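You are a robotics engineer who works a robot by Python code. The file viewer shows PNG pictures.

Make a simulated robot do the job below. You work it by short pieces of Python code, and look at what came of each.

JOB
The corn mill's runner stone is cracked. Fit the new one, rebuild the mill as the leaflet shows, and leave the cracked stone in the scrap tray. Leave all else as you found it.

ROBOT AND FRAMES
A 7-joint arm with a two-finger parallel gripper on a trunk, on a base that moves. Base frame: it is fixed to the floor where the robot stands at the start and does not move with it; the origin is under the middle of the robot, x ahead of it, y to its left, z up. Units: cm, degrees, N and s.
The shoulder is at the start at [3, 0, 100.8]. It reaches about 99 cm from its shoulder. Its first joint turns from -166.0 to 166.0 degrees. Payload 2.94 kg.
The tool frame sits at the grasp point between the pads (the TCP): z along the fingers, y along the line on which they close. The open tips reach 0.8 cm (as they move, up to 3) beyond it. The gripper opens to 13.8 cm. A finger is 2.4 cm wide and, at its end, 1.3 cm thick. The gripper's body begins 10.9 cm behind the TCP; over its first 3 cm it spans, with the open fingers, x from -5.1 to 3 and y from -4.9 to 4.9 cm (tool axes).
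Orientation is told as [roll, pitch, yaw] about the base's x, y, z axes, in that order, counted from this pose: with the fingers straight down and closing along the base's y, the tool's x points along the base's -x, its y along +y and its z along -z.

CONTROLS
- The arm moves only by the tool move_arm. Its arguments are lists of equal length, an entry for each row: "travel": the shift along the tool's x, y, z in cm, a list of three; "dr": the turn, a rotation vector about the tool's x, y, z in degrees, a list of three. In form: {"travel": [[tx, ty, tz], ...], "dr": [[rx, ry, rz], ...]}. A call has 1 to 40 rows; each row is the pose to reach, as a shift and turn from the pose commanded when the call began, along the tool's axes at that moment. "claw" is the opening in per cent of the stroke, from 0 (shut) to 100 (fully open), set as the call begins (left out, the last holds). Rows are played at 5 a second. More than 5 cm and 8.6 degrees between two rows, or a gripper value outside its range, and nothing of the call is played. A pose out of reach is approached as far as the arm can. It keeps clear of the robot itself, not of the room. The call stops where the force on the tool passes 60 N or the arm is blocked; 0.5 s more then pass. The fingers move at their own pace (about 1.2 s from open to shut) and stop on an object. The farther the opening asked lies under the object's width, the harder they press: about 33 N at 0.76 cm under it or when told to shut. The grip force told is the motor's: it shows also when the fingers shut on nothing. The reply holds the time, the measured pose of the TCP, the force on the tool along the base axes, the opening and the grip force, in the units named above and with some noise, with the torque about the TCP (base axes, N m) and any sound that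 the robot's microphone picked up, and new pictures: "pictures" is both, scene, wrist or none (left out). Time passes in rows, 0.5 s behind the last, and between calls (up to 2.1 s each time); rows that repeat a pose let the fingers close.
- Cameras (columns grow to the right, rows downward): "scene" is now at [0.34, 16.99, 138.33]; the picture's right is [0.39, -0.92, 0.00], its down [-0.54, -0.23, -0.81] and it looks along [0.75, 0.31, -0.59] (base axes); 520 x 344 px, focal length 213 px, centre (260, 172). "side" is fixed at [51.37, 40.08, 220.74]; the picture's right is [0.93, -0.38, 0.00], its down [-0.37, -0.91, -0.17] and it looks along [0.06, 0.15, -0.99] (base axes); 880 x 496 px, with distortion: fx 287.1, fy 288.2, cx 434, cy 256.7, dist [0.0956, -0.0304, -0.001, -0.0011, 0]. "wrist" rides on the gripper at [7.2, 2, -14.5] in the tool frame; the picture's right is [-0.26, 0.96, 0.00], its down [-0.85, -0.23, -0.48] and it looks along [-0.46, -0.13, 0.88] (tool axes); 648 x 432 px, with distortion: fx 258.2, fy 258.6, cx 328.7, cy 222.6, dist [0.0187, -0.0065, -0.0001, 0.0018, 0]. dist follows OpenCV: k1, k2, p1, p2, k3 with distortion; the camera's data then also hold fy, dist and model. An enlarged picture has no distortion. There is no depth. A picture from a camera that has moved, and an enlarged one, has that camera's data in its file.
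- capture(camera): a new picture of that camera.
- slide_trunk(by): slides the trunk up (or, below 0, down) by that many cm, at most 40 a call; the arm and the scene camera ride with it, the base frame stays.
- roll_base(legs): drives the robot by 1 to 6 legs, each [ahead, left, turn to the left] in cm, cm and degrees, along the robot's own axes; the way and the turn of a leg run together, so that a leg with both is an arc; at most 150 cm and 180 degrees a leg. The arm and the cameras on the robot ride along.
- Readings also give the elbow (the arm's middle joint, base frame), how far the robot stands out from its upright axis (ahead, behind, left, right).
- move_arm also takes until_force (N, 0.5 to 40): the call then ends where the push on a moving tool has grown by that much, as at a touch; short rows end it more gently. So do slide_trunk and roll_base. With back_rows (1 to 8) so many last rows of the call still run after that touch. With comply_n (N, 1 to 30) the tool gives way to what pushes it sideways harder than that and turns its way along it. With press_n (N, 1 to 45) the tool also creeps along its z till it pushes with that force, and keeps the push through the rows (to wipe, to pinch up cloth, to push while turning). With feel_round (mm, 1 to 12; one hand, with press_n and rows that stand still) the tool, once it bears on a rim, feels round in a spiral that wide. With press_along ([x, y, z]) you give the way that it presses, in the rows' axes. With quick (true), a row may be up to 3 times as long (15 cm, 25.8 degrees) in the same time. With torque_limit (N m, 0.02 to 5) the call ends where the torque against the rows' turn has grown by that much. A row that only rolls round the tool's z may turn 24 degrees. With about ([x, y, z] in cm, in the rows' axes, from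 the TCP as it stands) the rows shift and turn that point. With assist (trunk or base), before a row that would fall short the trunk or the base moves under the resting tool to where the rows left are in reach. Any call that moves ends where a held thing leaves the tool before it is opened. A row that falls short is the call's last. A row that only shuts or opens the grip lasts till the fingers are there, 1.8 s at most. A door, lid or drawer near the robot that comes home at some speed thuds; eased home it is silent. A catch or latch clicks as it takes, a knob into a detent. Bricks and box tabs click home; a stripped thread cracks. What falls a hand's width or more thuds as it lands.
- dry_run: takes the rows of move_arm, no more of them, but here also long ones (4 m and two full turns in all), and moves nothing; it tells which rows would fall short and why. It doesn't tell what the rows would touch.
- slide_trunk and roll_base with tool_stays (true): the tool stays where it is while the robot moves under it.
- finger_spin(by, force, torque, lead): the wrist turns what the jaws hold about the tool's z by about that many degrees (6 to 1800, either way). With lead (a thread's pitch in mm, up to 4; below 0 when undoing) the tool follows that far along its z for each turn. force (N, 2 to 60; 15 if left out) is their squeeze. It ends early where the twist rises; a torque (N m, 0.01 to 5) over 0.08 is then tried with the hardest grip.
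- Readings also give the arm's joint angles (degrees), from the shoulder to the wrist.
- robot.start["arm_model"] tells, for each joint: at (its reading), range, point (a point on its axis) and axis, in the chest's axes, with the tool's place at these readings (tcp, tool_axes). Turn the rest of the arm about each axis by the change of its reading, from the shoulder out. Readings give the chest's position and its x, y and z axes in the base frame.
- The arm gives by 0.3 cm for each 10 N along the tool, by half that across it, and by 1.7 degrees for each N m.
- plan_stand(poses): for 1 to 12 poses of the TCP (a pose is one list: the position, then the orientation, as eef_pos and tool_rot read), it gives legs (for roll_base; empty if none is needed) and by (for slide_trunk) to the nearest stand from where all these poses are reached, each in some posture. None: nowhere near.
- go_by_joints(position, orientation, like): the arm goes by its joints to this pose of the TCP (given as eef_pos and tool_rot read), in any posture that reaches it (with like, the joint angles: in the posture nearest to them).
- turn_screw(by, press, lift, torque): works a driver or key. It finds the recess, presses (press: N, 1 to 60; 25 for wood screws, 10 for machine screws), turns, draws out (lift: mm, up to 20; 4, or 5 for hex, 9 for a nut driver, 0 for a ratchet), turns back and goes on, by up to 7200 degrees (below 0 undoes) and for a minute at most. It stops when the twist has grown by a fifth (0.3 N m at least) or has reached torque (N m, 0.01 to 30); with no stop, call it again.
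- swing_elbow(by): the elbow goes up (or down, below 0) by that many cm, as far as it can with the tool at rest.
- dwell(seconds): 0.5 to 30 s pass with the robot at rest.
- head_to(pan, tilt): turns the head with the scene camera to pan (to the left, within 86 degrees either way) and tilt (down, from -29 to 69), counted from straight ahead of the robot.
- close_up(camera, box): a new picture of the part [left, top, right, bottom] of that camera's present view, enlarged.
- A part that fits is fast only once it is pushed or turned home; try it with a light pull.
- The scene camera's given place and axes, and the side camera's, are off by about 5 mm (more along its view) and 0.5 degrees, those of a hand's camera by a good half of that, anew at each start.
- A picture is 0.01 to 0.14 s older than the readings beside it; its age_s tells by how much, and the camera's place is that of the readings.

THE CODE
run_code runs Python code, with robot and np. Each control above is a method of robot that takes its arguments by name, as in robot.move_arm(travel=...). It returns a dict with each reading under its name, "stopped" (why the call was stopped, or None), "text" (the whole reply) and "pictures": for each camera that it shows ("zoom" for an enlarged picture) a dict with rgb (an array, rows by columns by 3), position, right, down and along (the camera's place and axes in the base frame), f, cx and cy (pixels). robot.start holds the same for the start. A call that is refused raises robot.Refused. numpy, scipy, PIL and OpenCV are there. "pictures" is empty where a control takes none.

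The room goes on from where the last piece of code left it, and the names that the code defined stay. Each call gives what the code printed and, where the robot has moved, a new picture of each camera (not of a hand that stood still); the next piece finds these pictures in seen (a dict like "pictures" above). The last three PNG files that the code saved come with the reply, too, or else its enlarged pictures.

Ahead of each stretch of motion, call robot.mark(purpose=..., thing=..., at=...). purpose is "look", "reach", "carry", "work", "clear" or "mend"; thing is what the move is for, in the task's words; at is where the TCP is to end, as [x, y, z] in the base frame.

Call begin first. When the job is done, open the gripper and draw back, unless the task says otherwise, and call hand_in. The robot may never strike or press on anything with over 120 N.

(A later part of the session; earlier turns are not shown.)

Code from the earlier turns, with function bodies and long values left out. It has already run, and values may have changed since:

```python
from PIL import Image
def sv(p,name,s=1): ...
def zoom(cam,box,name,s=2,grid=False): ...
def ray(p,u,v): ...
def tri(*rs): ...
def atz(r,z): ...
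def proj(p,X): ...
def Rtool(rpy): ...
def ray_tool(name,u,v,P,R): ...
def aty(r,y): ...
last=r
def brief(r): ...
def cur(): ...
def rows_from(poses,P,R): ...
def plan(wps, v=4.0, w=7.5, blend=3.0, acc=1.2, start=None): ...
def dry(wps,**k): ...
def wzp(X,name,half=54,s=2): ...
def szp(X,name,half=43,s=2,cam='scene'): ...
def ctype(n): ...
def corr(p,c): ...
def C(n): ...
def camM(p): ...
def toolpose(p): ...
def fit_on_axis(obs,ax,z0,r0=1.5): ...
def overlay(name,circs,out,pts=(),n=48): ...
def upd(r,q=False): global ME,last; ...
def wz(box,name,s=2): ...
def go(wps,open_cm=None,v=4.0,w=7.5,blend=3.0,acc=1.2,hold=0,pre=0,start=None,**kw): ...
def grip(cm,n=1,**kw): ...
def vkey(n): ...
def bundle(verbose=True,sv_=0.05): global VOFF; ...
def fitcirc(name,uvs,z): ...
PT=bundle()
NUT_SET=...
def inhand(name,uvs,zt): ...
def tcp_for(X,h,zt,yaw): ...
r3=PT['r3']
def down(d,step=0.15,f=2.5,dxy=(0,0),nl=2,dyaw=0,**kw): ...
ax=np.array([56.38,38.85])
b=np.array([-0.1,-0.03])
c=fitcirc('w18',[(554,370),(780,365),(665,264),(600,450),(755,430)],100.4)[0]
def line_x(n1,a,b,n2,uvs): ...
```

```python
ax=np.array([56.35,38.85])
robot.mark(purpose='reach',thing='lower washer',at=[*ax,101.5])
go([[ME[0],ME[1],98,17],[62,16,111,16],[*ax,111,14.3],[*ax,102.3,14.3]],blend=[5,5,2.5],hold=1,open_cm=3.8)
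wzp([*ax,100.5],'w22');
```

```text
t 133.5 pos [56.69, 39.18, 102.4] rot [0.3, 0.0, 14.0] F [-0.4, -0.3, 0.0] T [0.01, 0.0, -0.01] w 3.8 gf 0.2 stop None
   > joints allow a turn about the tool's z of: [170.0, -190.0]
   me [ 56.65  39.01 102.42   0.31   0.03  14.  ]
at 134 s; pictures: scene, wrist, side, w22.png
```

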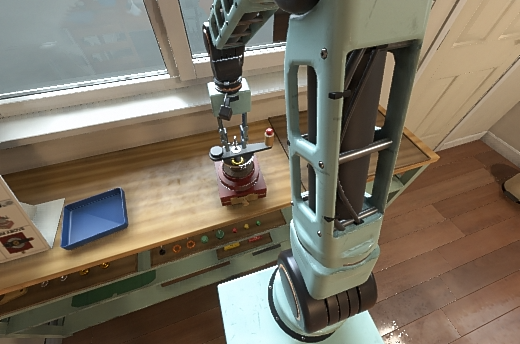

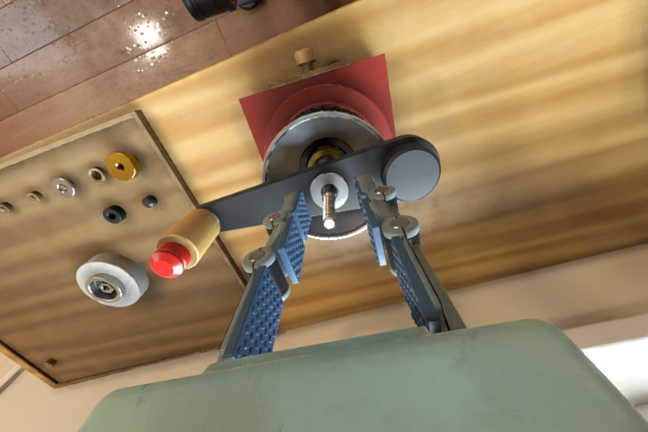

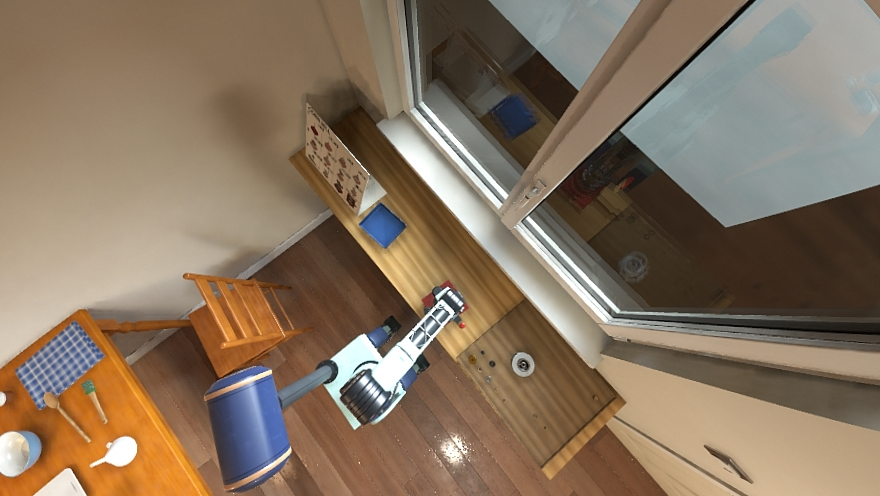

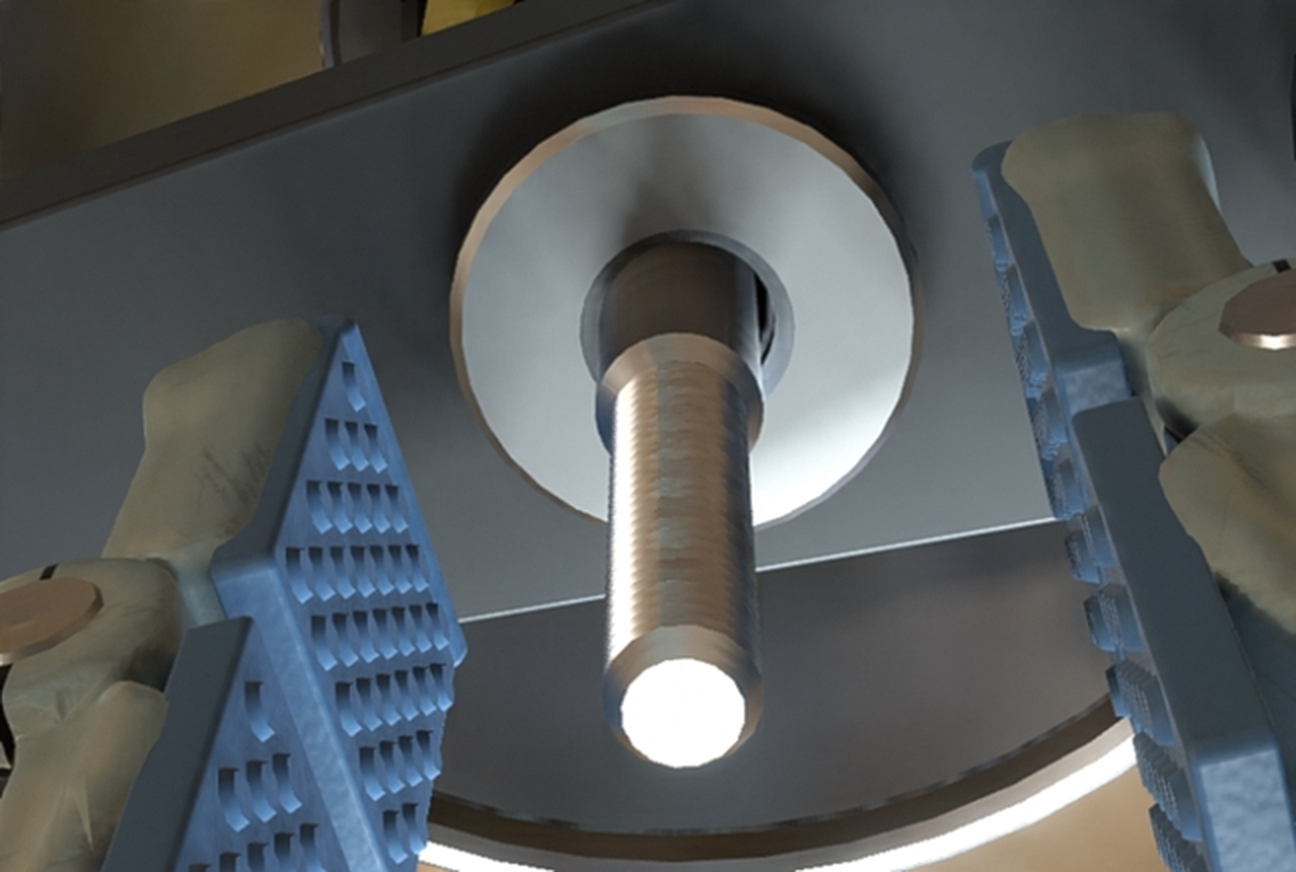

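```python
c=fitcirc('w22',[(580,325),(795,322),(686,229),(596,378),(765,392)],98.95)[0];sp=atz(ray(C('w22'),683,712),103.91);print(c,sp)
r=down(1.4,step=0.12,dxy=(c[:2]+sp[:2])/2-ME[:2],nl=2)
wzp([*ax,100.3],'w23')
if r['stopped'] and ME[2]<101.75:
    grip(2.4); W2_GRIP=ME.copy()
wzp([*ax,100.3],'w24');szp([*ax,101],'s24');
```

```text
[56.33 38.9   0.67] [ 56.34  38.85 103.91]
t 135.8 pos [56.18, 38.88, 101.57] rot [0.3, 0.0, 14.0] F [-0.5, -1.0, -0.4] T [0.01, -0.01, 0.02] w 3.8 gf 0.1 stop stopped in row 9: the force on the tool changed by as much as was asked; the commanded pose now lies on the row's line, as far along as the tool got
   > joints allow a turn about the tool's z of: [170.0, -230.0]
   > stopped in row 9: the force on the tool changed by as much as was asked; the commanded pose now lies on the row's line, as far along as the tool got
   me [ 56.17  38.67 101.66   0.34  -0.12  14.1 ]
t 136.9 pos [56.17, 38.88, 101.57] rot [0.3, 0.0, 14.0] F [-0.6, -0.5, -0.7] T [0.01, 0.03, -0.03] w 2.99 gf 19.7 stop None
   > mean force: [0.19, -0.22, 0.04]
   > joints allow a turn about the tool's z of: [170.0, -230.0]
   me [ 56.17  38.67 101.67   0.36  -0.12  14.1 ]
at 137 s; pictures: scene, wrist, side, w23.png, w24.png, s24.png
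```

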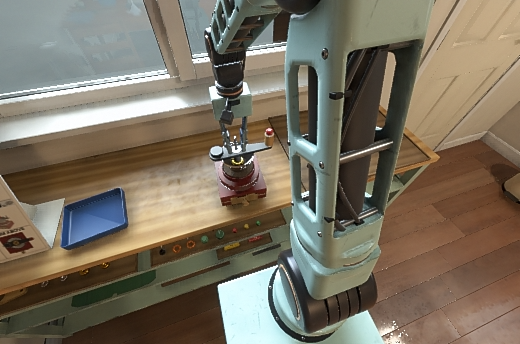

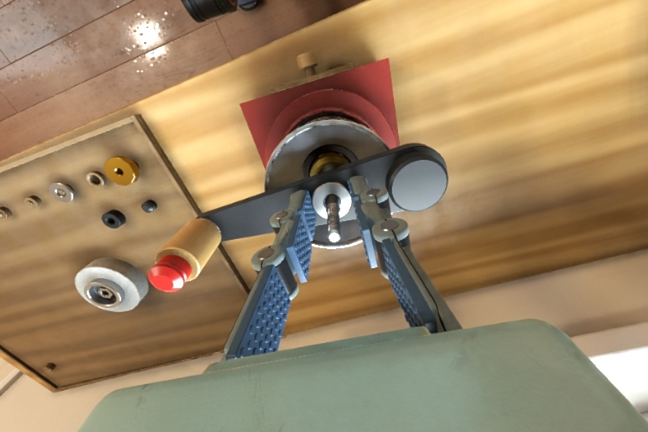

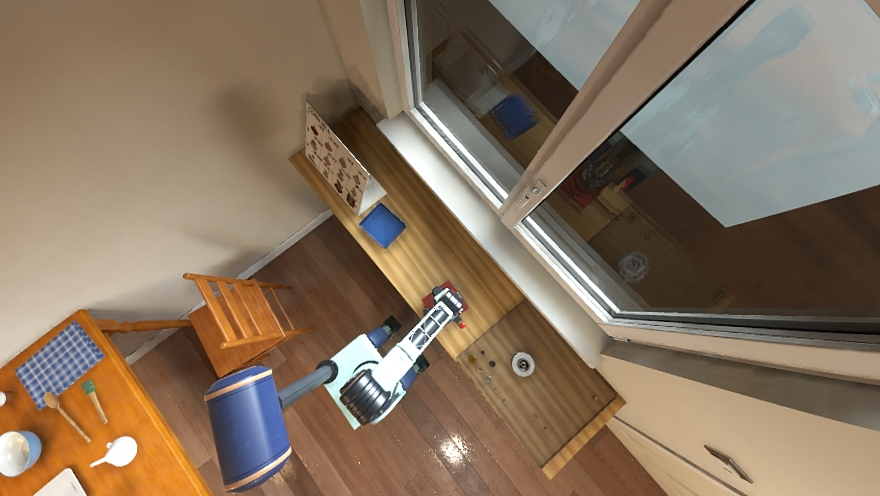

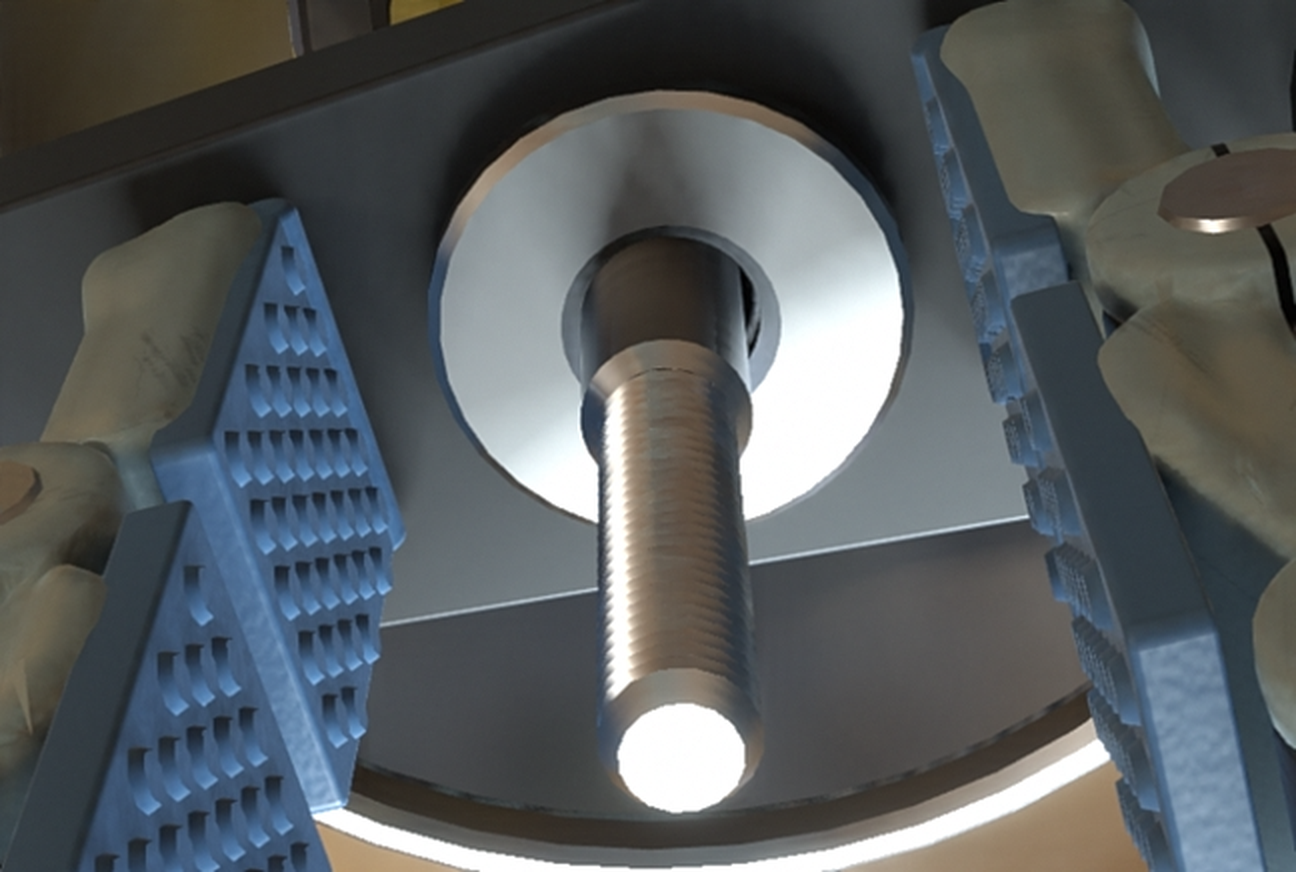

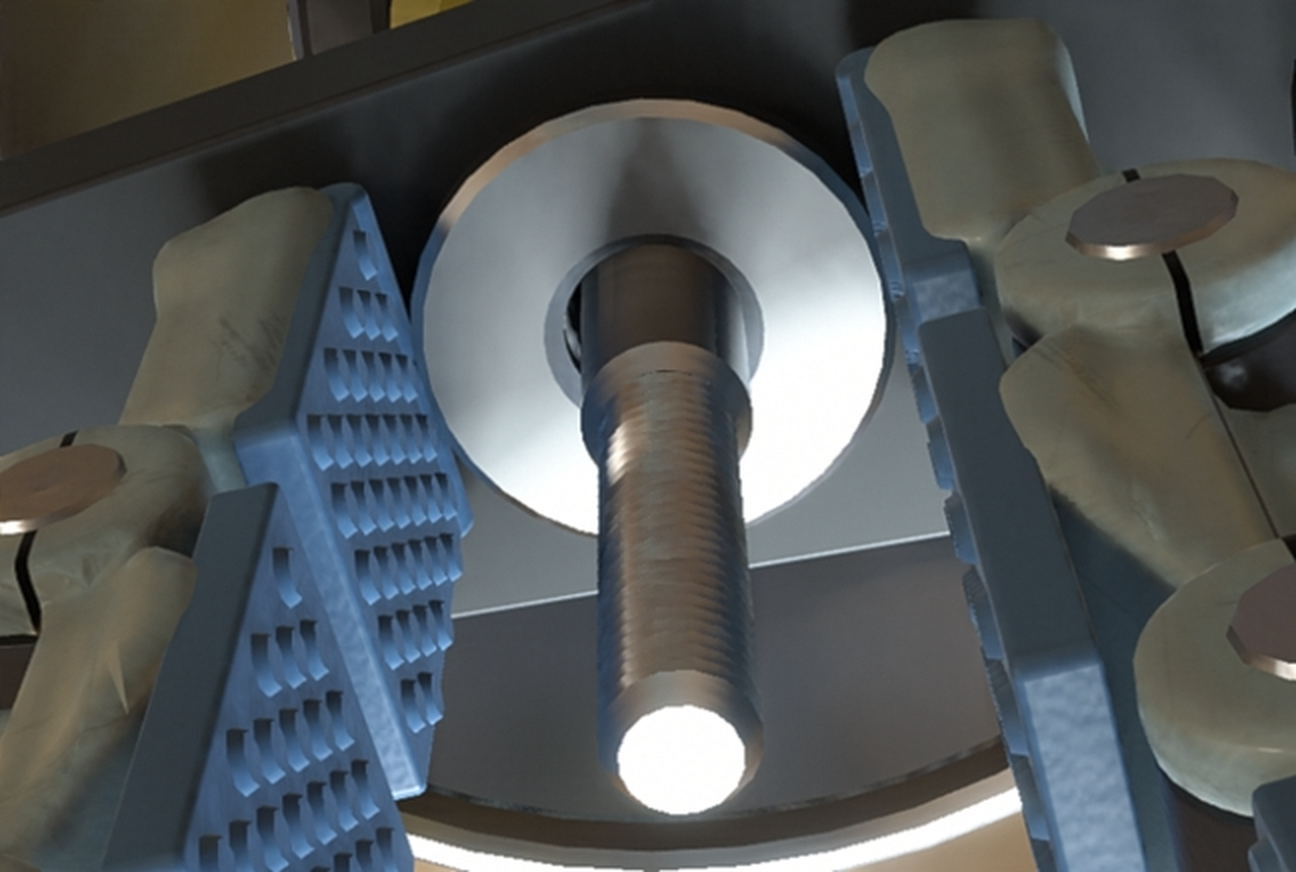

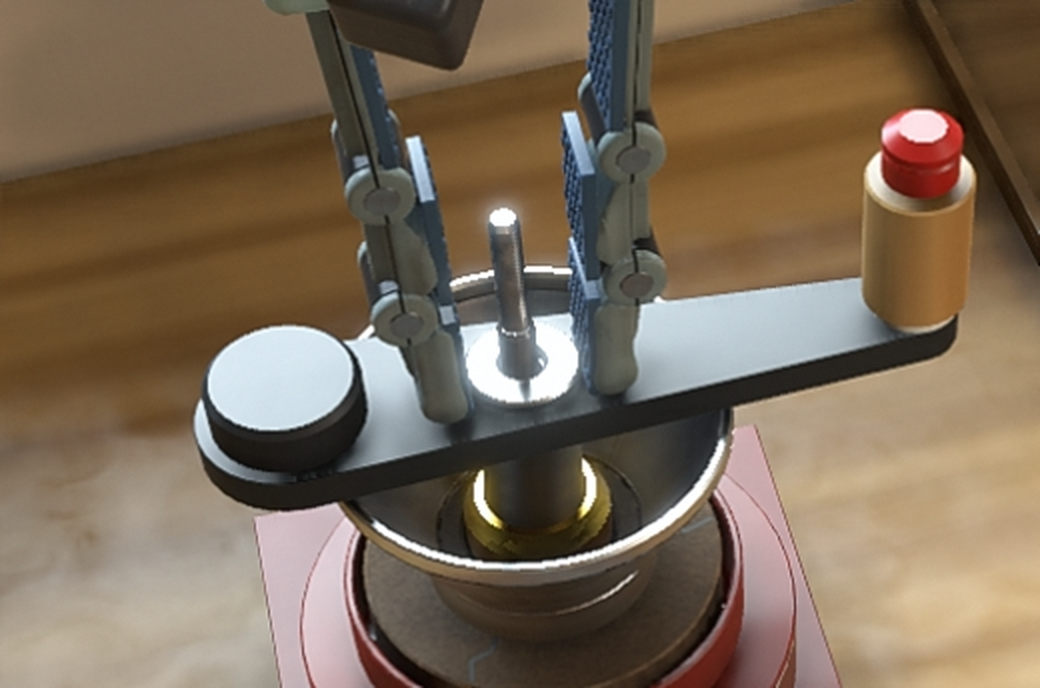

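```python
h=inhand('w24',[(544,335),(764,330),(654,233),(582,406),(750,380)],2.72);print(h)
r4=PT['r4']; tg=tcp_for([r4[0],r4[1],82.3],h,3.1,17);print(tg)
robot.mark(purpose='carry',thing='lower washer',at=[tg[0],tg[1],84.6])
go([[ME[0],ME[1]+0.04,105.6,*ME[3:]]],acc=0.6)
wzp([*ax,103],'w25')
if abs(last['gripper_width']-2.99)<0.05:
    go([[ME[0],ME[1],108,ME[5]],[ME[0],ME[1],111,15],[61,8,110,17],[*tg[:2],97,17],[*tg,17]],blend=[0.3,1.5,6,5],acc=0.8,hold=1)
    wzp([*r4[:2],82.5],'w26');wzp(PT['r4'],'w26b',half=110);
```

```text
[-0.18 -0.    0.67]
[63.27 -5.11 85.4 ]
t 138.4 pos [56.21, 39.02, 105.6] rot [0.3, 0.0, 14.0] F [0.1, 0.1, -0.5] T [-0.01, -0.01, -0.01] w 2.99 gf 18.8 stop None
   > joints allow a turn about the tool's z of: [170.0, -190.0]
   me [ 56.23  38.95 105.45   0.26  -0.1   14.12]
t 143.2 pos [63.49, -5.12, 85.62] rot [-0.2, 0.1, 16.9] F [0.4, 0.3, 0.1] T [-0.01, 0.02, 0.0] w 2.99 gf 19.5 stop None
   > joints allow a turn about the tool's z of: [260.0, -160.0]
   me [63.48 -5.2  85.55 -0.2   0.03 16.77]
at 143 s; pictures: scene, wrist, side, w25.png, w26.png, w26b.png
```

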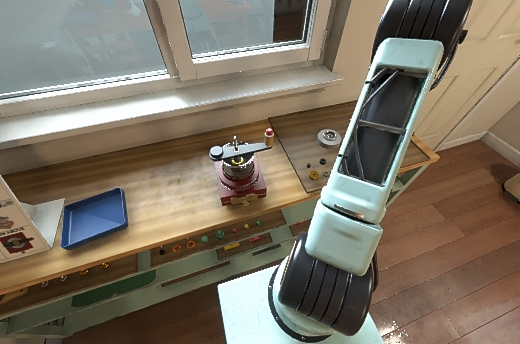

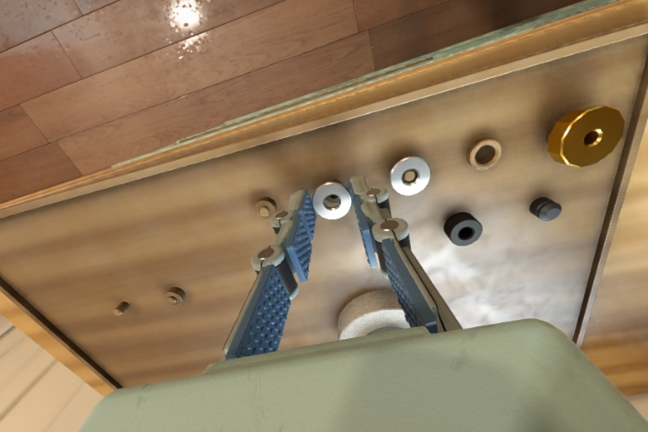

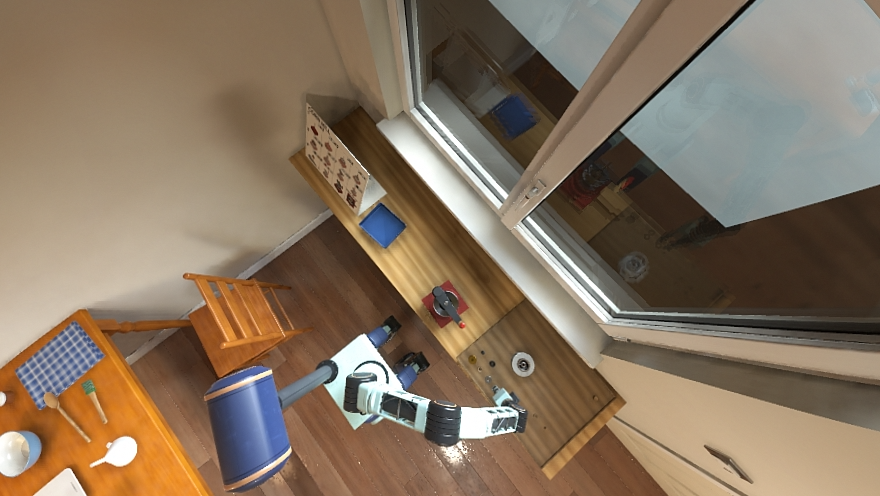

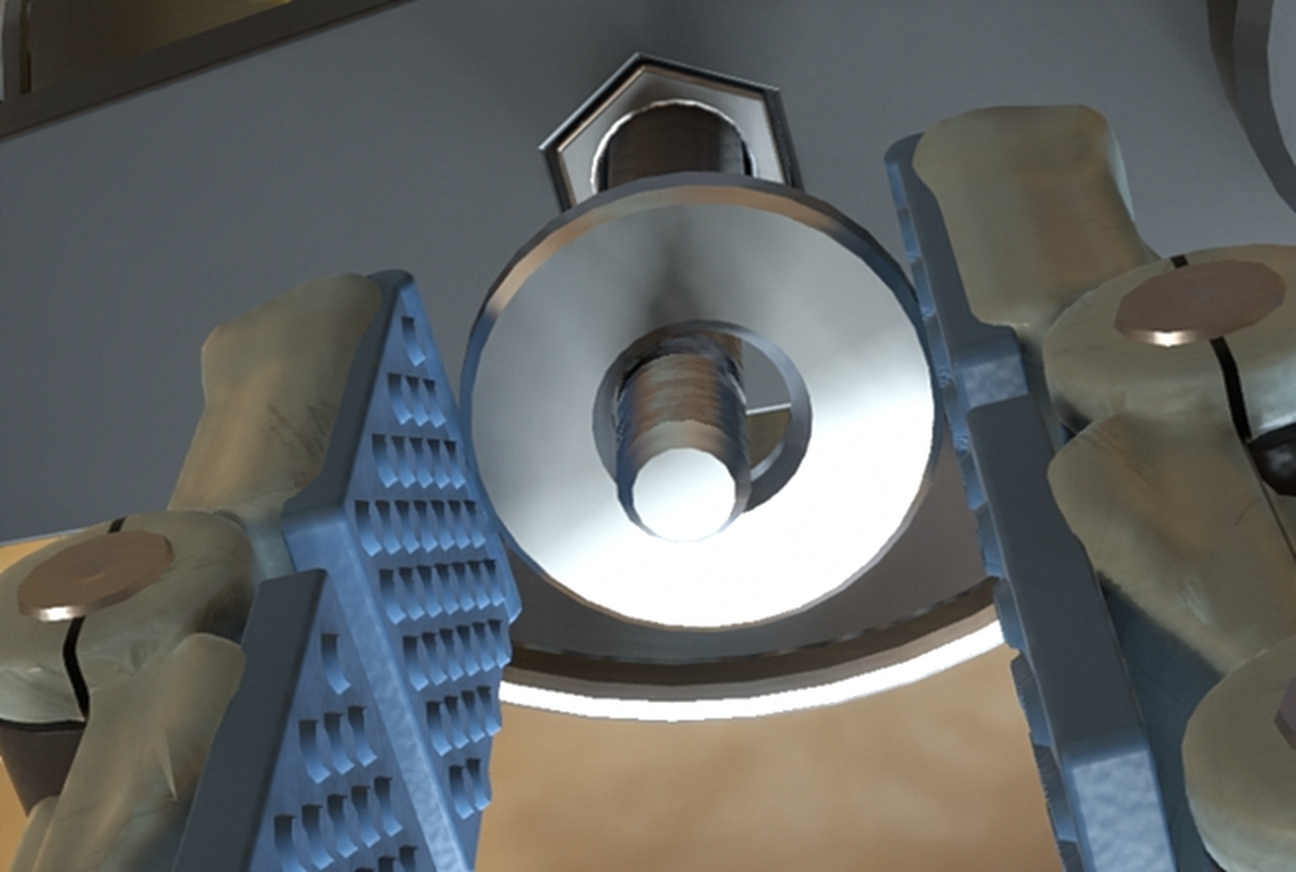

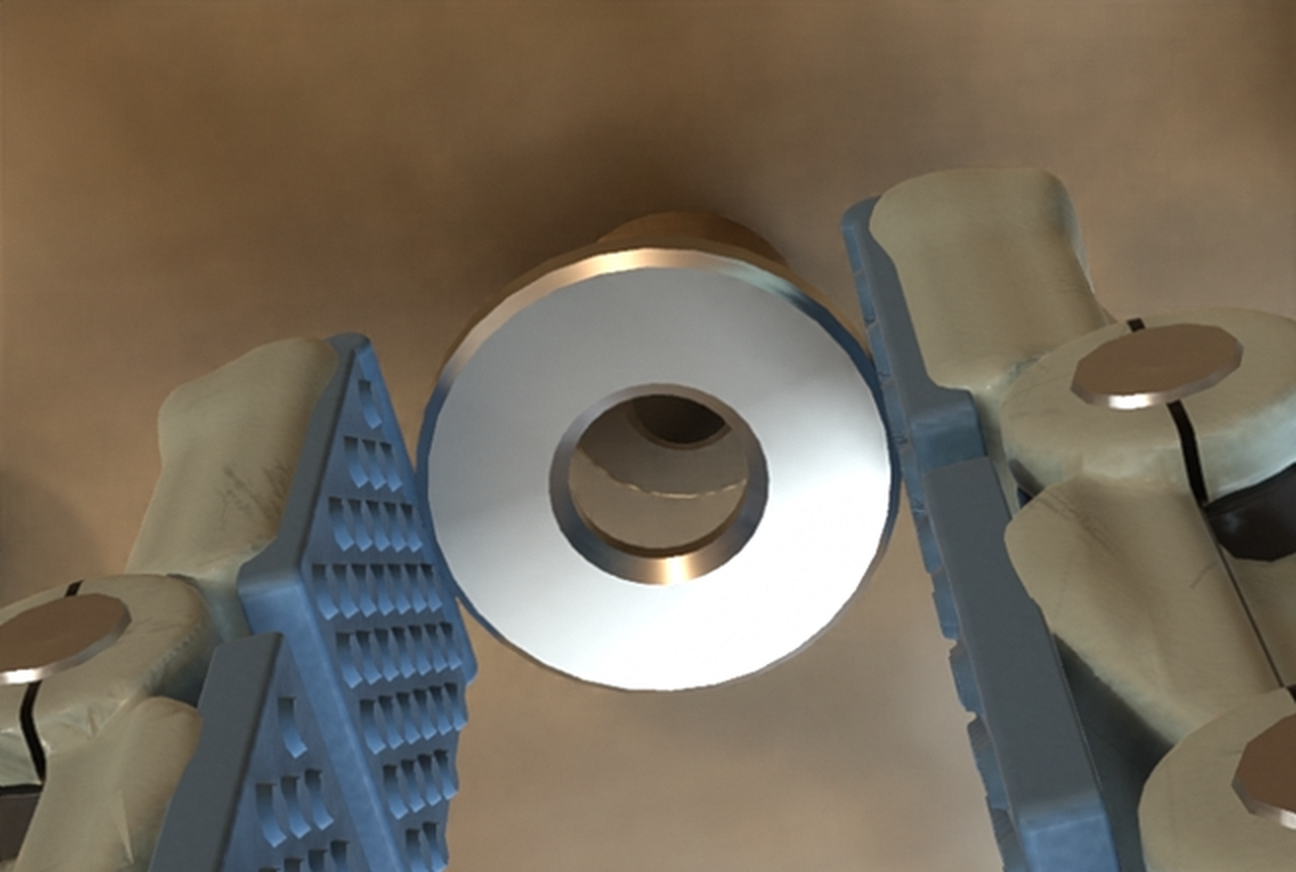

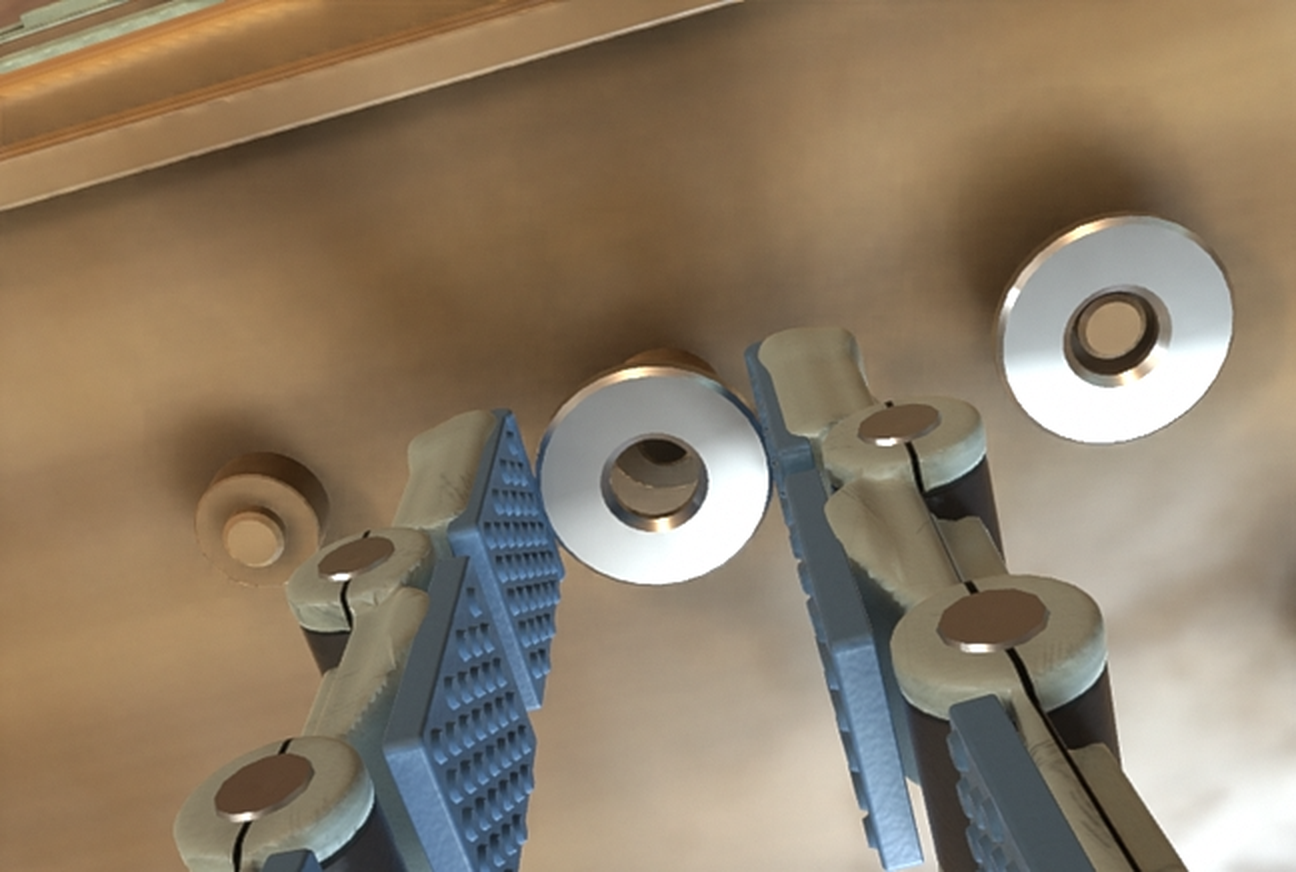

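```python
e=np.mean([atz(ray(C('w26b'),1113,329),PT['r3'][2])-PT['r3'],atz(ray(C('w26b'),251,543),PT['r5'][2])-PT['r5']],0)
wc=fitcirc('w26',[(549,484),(769,480),(659,381),(661,585)],ME[2]-2.72)[0]
d=(PT['r4']+e)[:2]-wc[:2]; print(e,wc,d)
r=down(1.6,dxy=d*0.85,nl=1)
wzp([*r4[:2],81.8],'w27');szp([*ax,99],'s27');szp([*ax,98],'t27',half=50,cam='side',s=1.3);
```

```text
[0.08 0.04 0.  ] [63.66 -5.17  0.68] [-0.13  0.15]
t 145.7 pos [63.33, -4.92, 84.68] rot [-0.2, 0.0, 16.9] F [-0.9, 0.1, 0.3] T [-0.02, 0.01, 0.0] w 2.99 gf 19.3 stop stopped in row 10: the force on the tool changed by as much as was asked; the commanded pose now lies on the row's line, as far along as the tool got
   > joints allow a turn about the tool's z of: [260.0, -160.0]
   > stopped in row 10: the force on the tool changed by as much as was asked; the commanded pose now lies on the row's line, as far along as the tool got
   me [63.25 -5.11 84.53 -0.12 -0.01 16.87]
at 146 s; pictures: scene, wrist, side, w27.png, s27.png, t27.png
```

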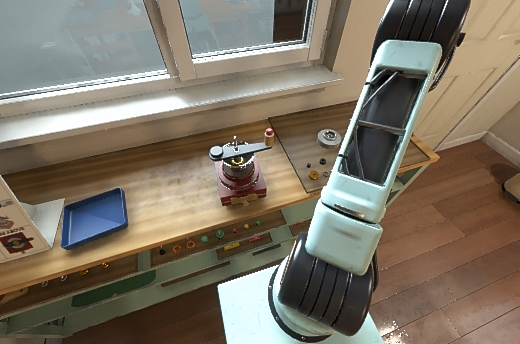

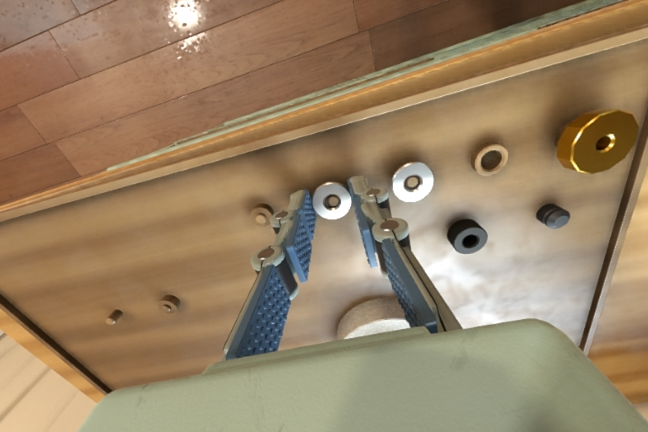

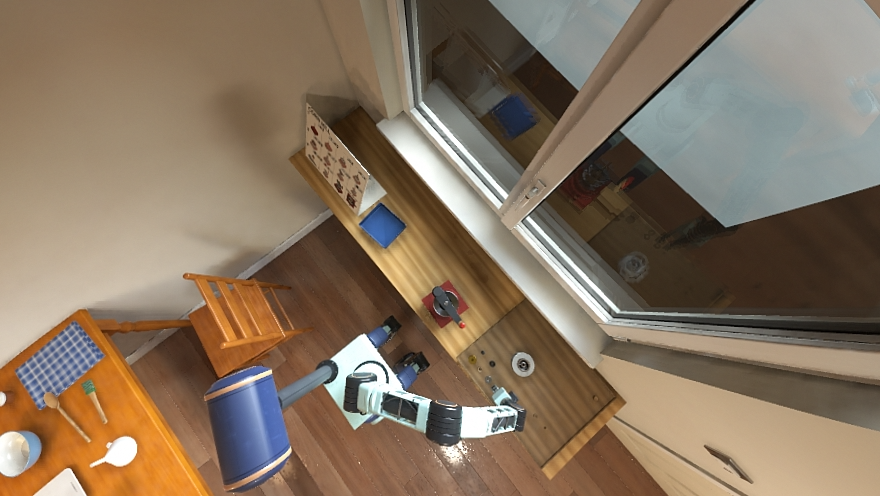

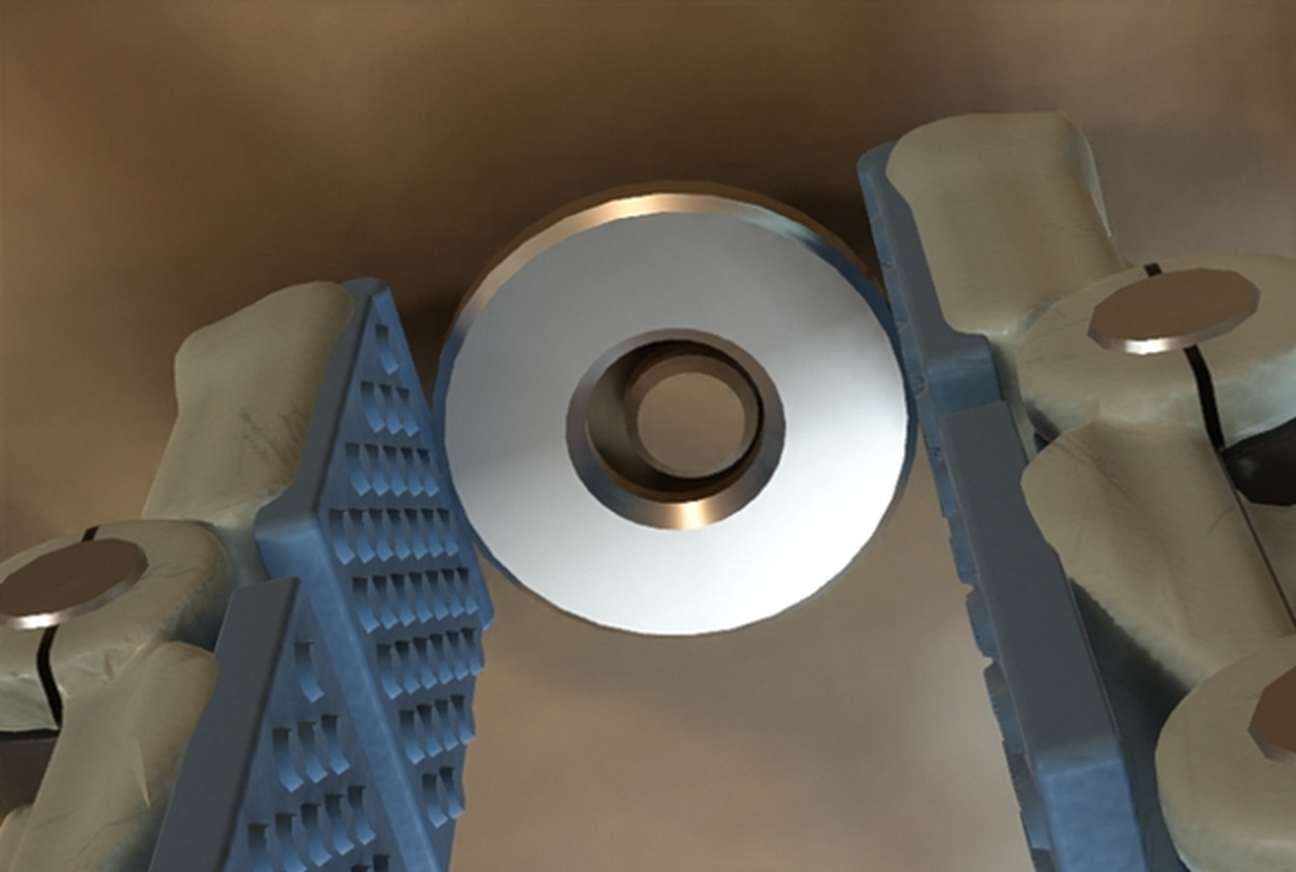

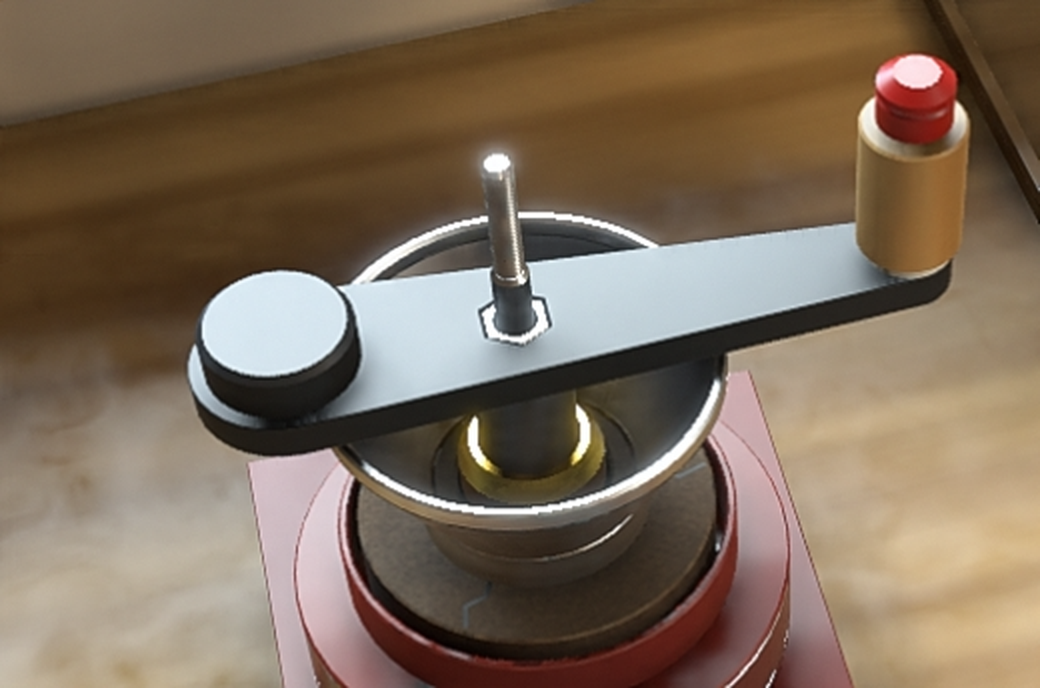

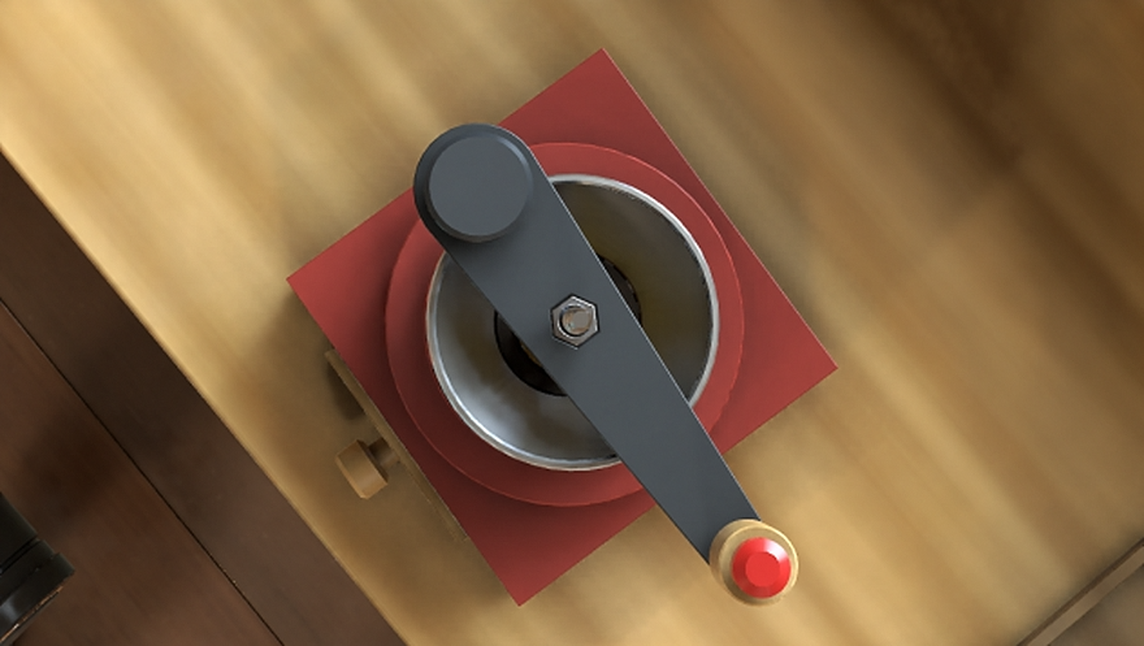

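```python
W2_SET=ME.copy()
robot.mark(purpose='clear',thing='lower washer',at=ME[:3].tolist())
grip(4.0); wzp([*r4[:2],81.8],'w28')
print('bench',tri(ray(C('s7'),95,477),ray(C('t4'),351,293)),tri(ray(C('s7'),424,148),ray(C('t4'),587,106)))
cd=(PT['red']-PT['wt'])[:2];cd/=np.linalg.norm(cd);cyaw=np.degrees(np.arctan2(cd[1],cd[0]))+180;print(cd,cyaw)
V=np.array([atz(ray(C('w25'),*uv),98.5)[:2] for uv in [(538,148),(638,52),(780,88)]]);print(V, np.linalg.norm(V[2]-V[0]))
V=np.array([atz(ray(C('w25'),*uv),98.5)[:2] for uv in [(555,150),(642,64),(768,95)]]);print(V, np.linalg.norm(V[2]-V[0]))
g=ax+cd*0.8
robot.mark(purpose='reach',thing='crank',at=[*g,100.65])
go([[ME[0],ME[1],88,ME[5]],[ME[0],ME[1],99,35],[61,12,112,65],[*g,112,cyaw],[*g,101.6,cyaw]],blend=[1,5,5,2.5],hold=1,open_cm=5.4)
wzp([*ax,100],'w29',half=80);szp([*ax,99],'s29');
```

```text
t 146.5 pos [63.33, -4.92, 84.68] rot [-0.2, 0.0, 17.3] F [0.0, -0.2, -0.6] T [0.01, 0.0, 0.06] w 4.01 gf 0.0 stop None
   > mean force: [-0.07, 0.12, 0.32]
   > joints allow a turn about the tool's z of: [260.0, -160.0]
   me [63.3  -5.17 84.6  -0.11 -0.01 17.34]
bench (array([32.4 , 95.89, 80.12]), [0.07, 0.07]) (array([ 50.48, 101.83,  80.12]), [0.12, 0.12])
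[ 0.24 -0.97] 104.16692190755151
[[56.1  37.86]
 [55.4  38.61]
 [55.68 39.63]] 1.8170470920639334
[[56.12 37.99]
 [55.49 38.64]
 [55.74 39.55]] 1.604588512395453
t 151.4 pos [56.77, 38.32, 101.37] rot [0.0, 0.2, 103.9] F [-0.3, 0.6, 0.2] T [-0.02, -0.02, 0.02] w 5.38 gf 0.1 stop None
   > joints allow a turn about the tool's z of: [260.0, -140.0]
   me [ 56.68  38.05 101.33   0.     0.06 103.81]
at 151 s; pictures: scene, wrist, side, w28.png, w29.png, s29.png
```

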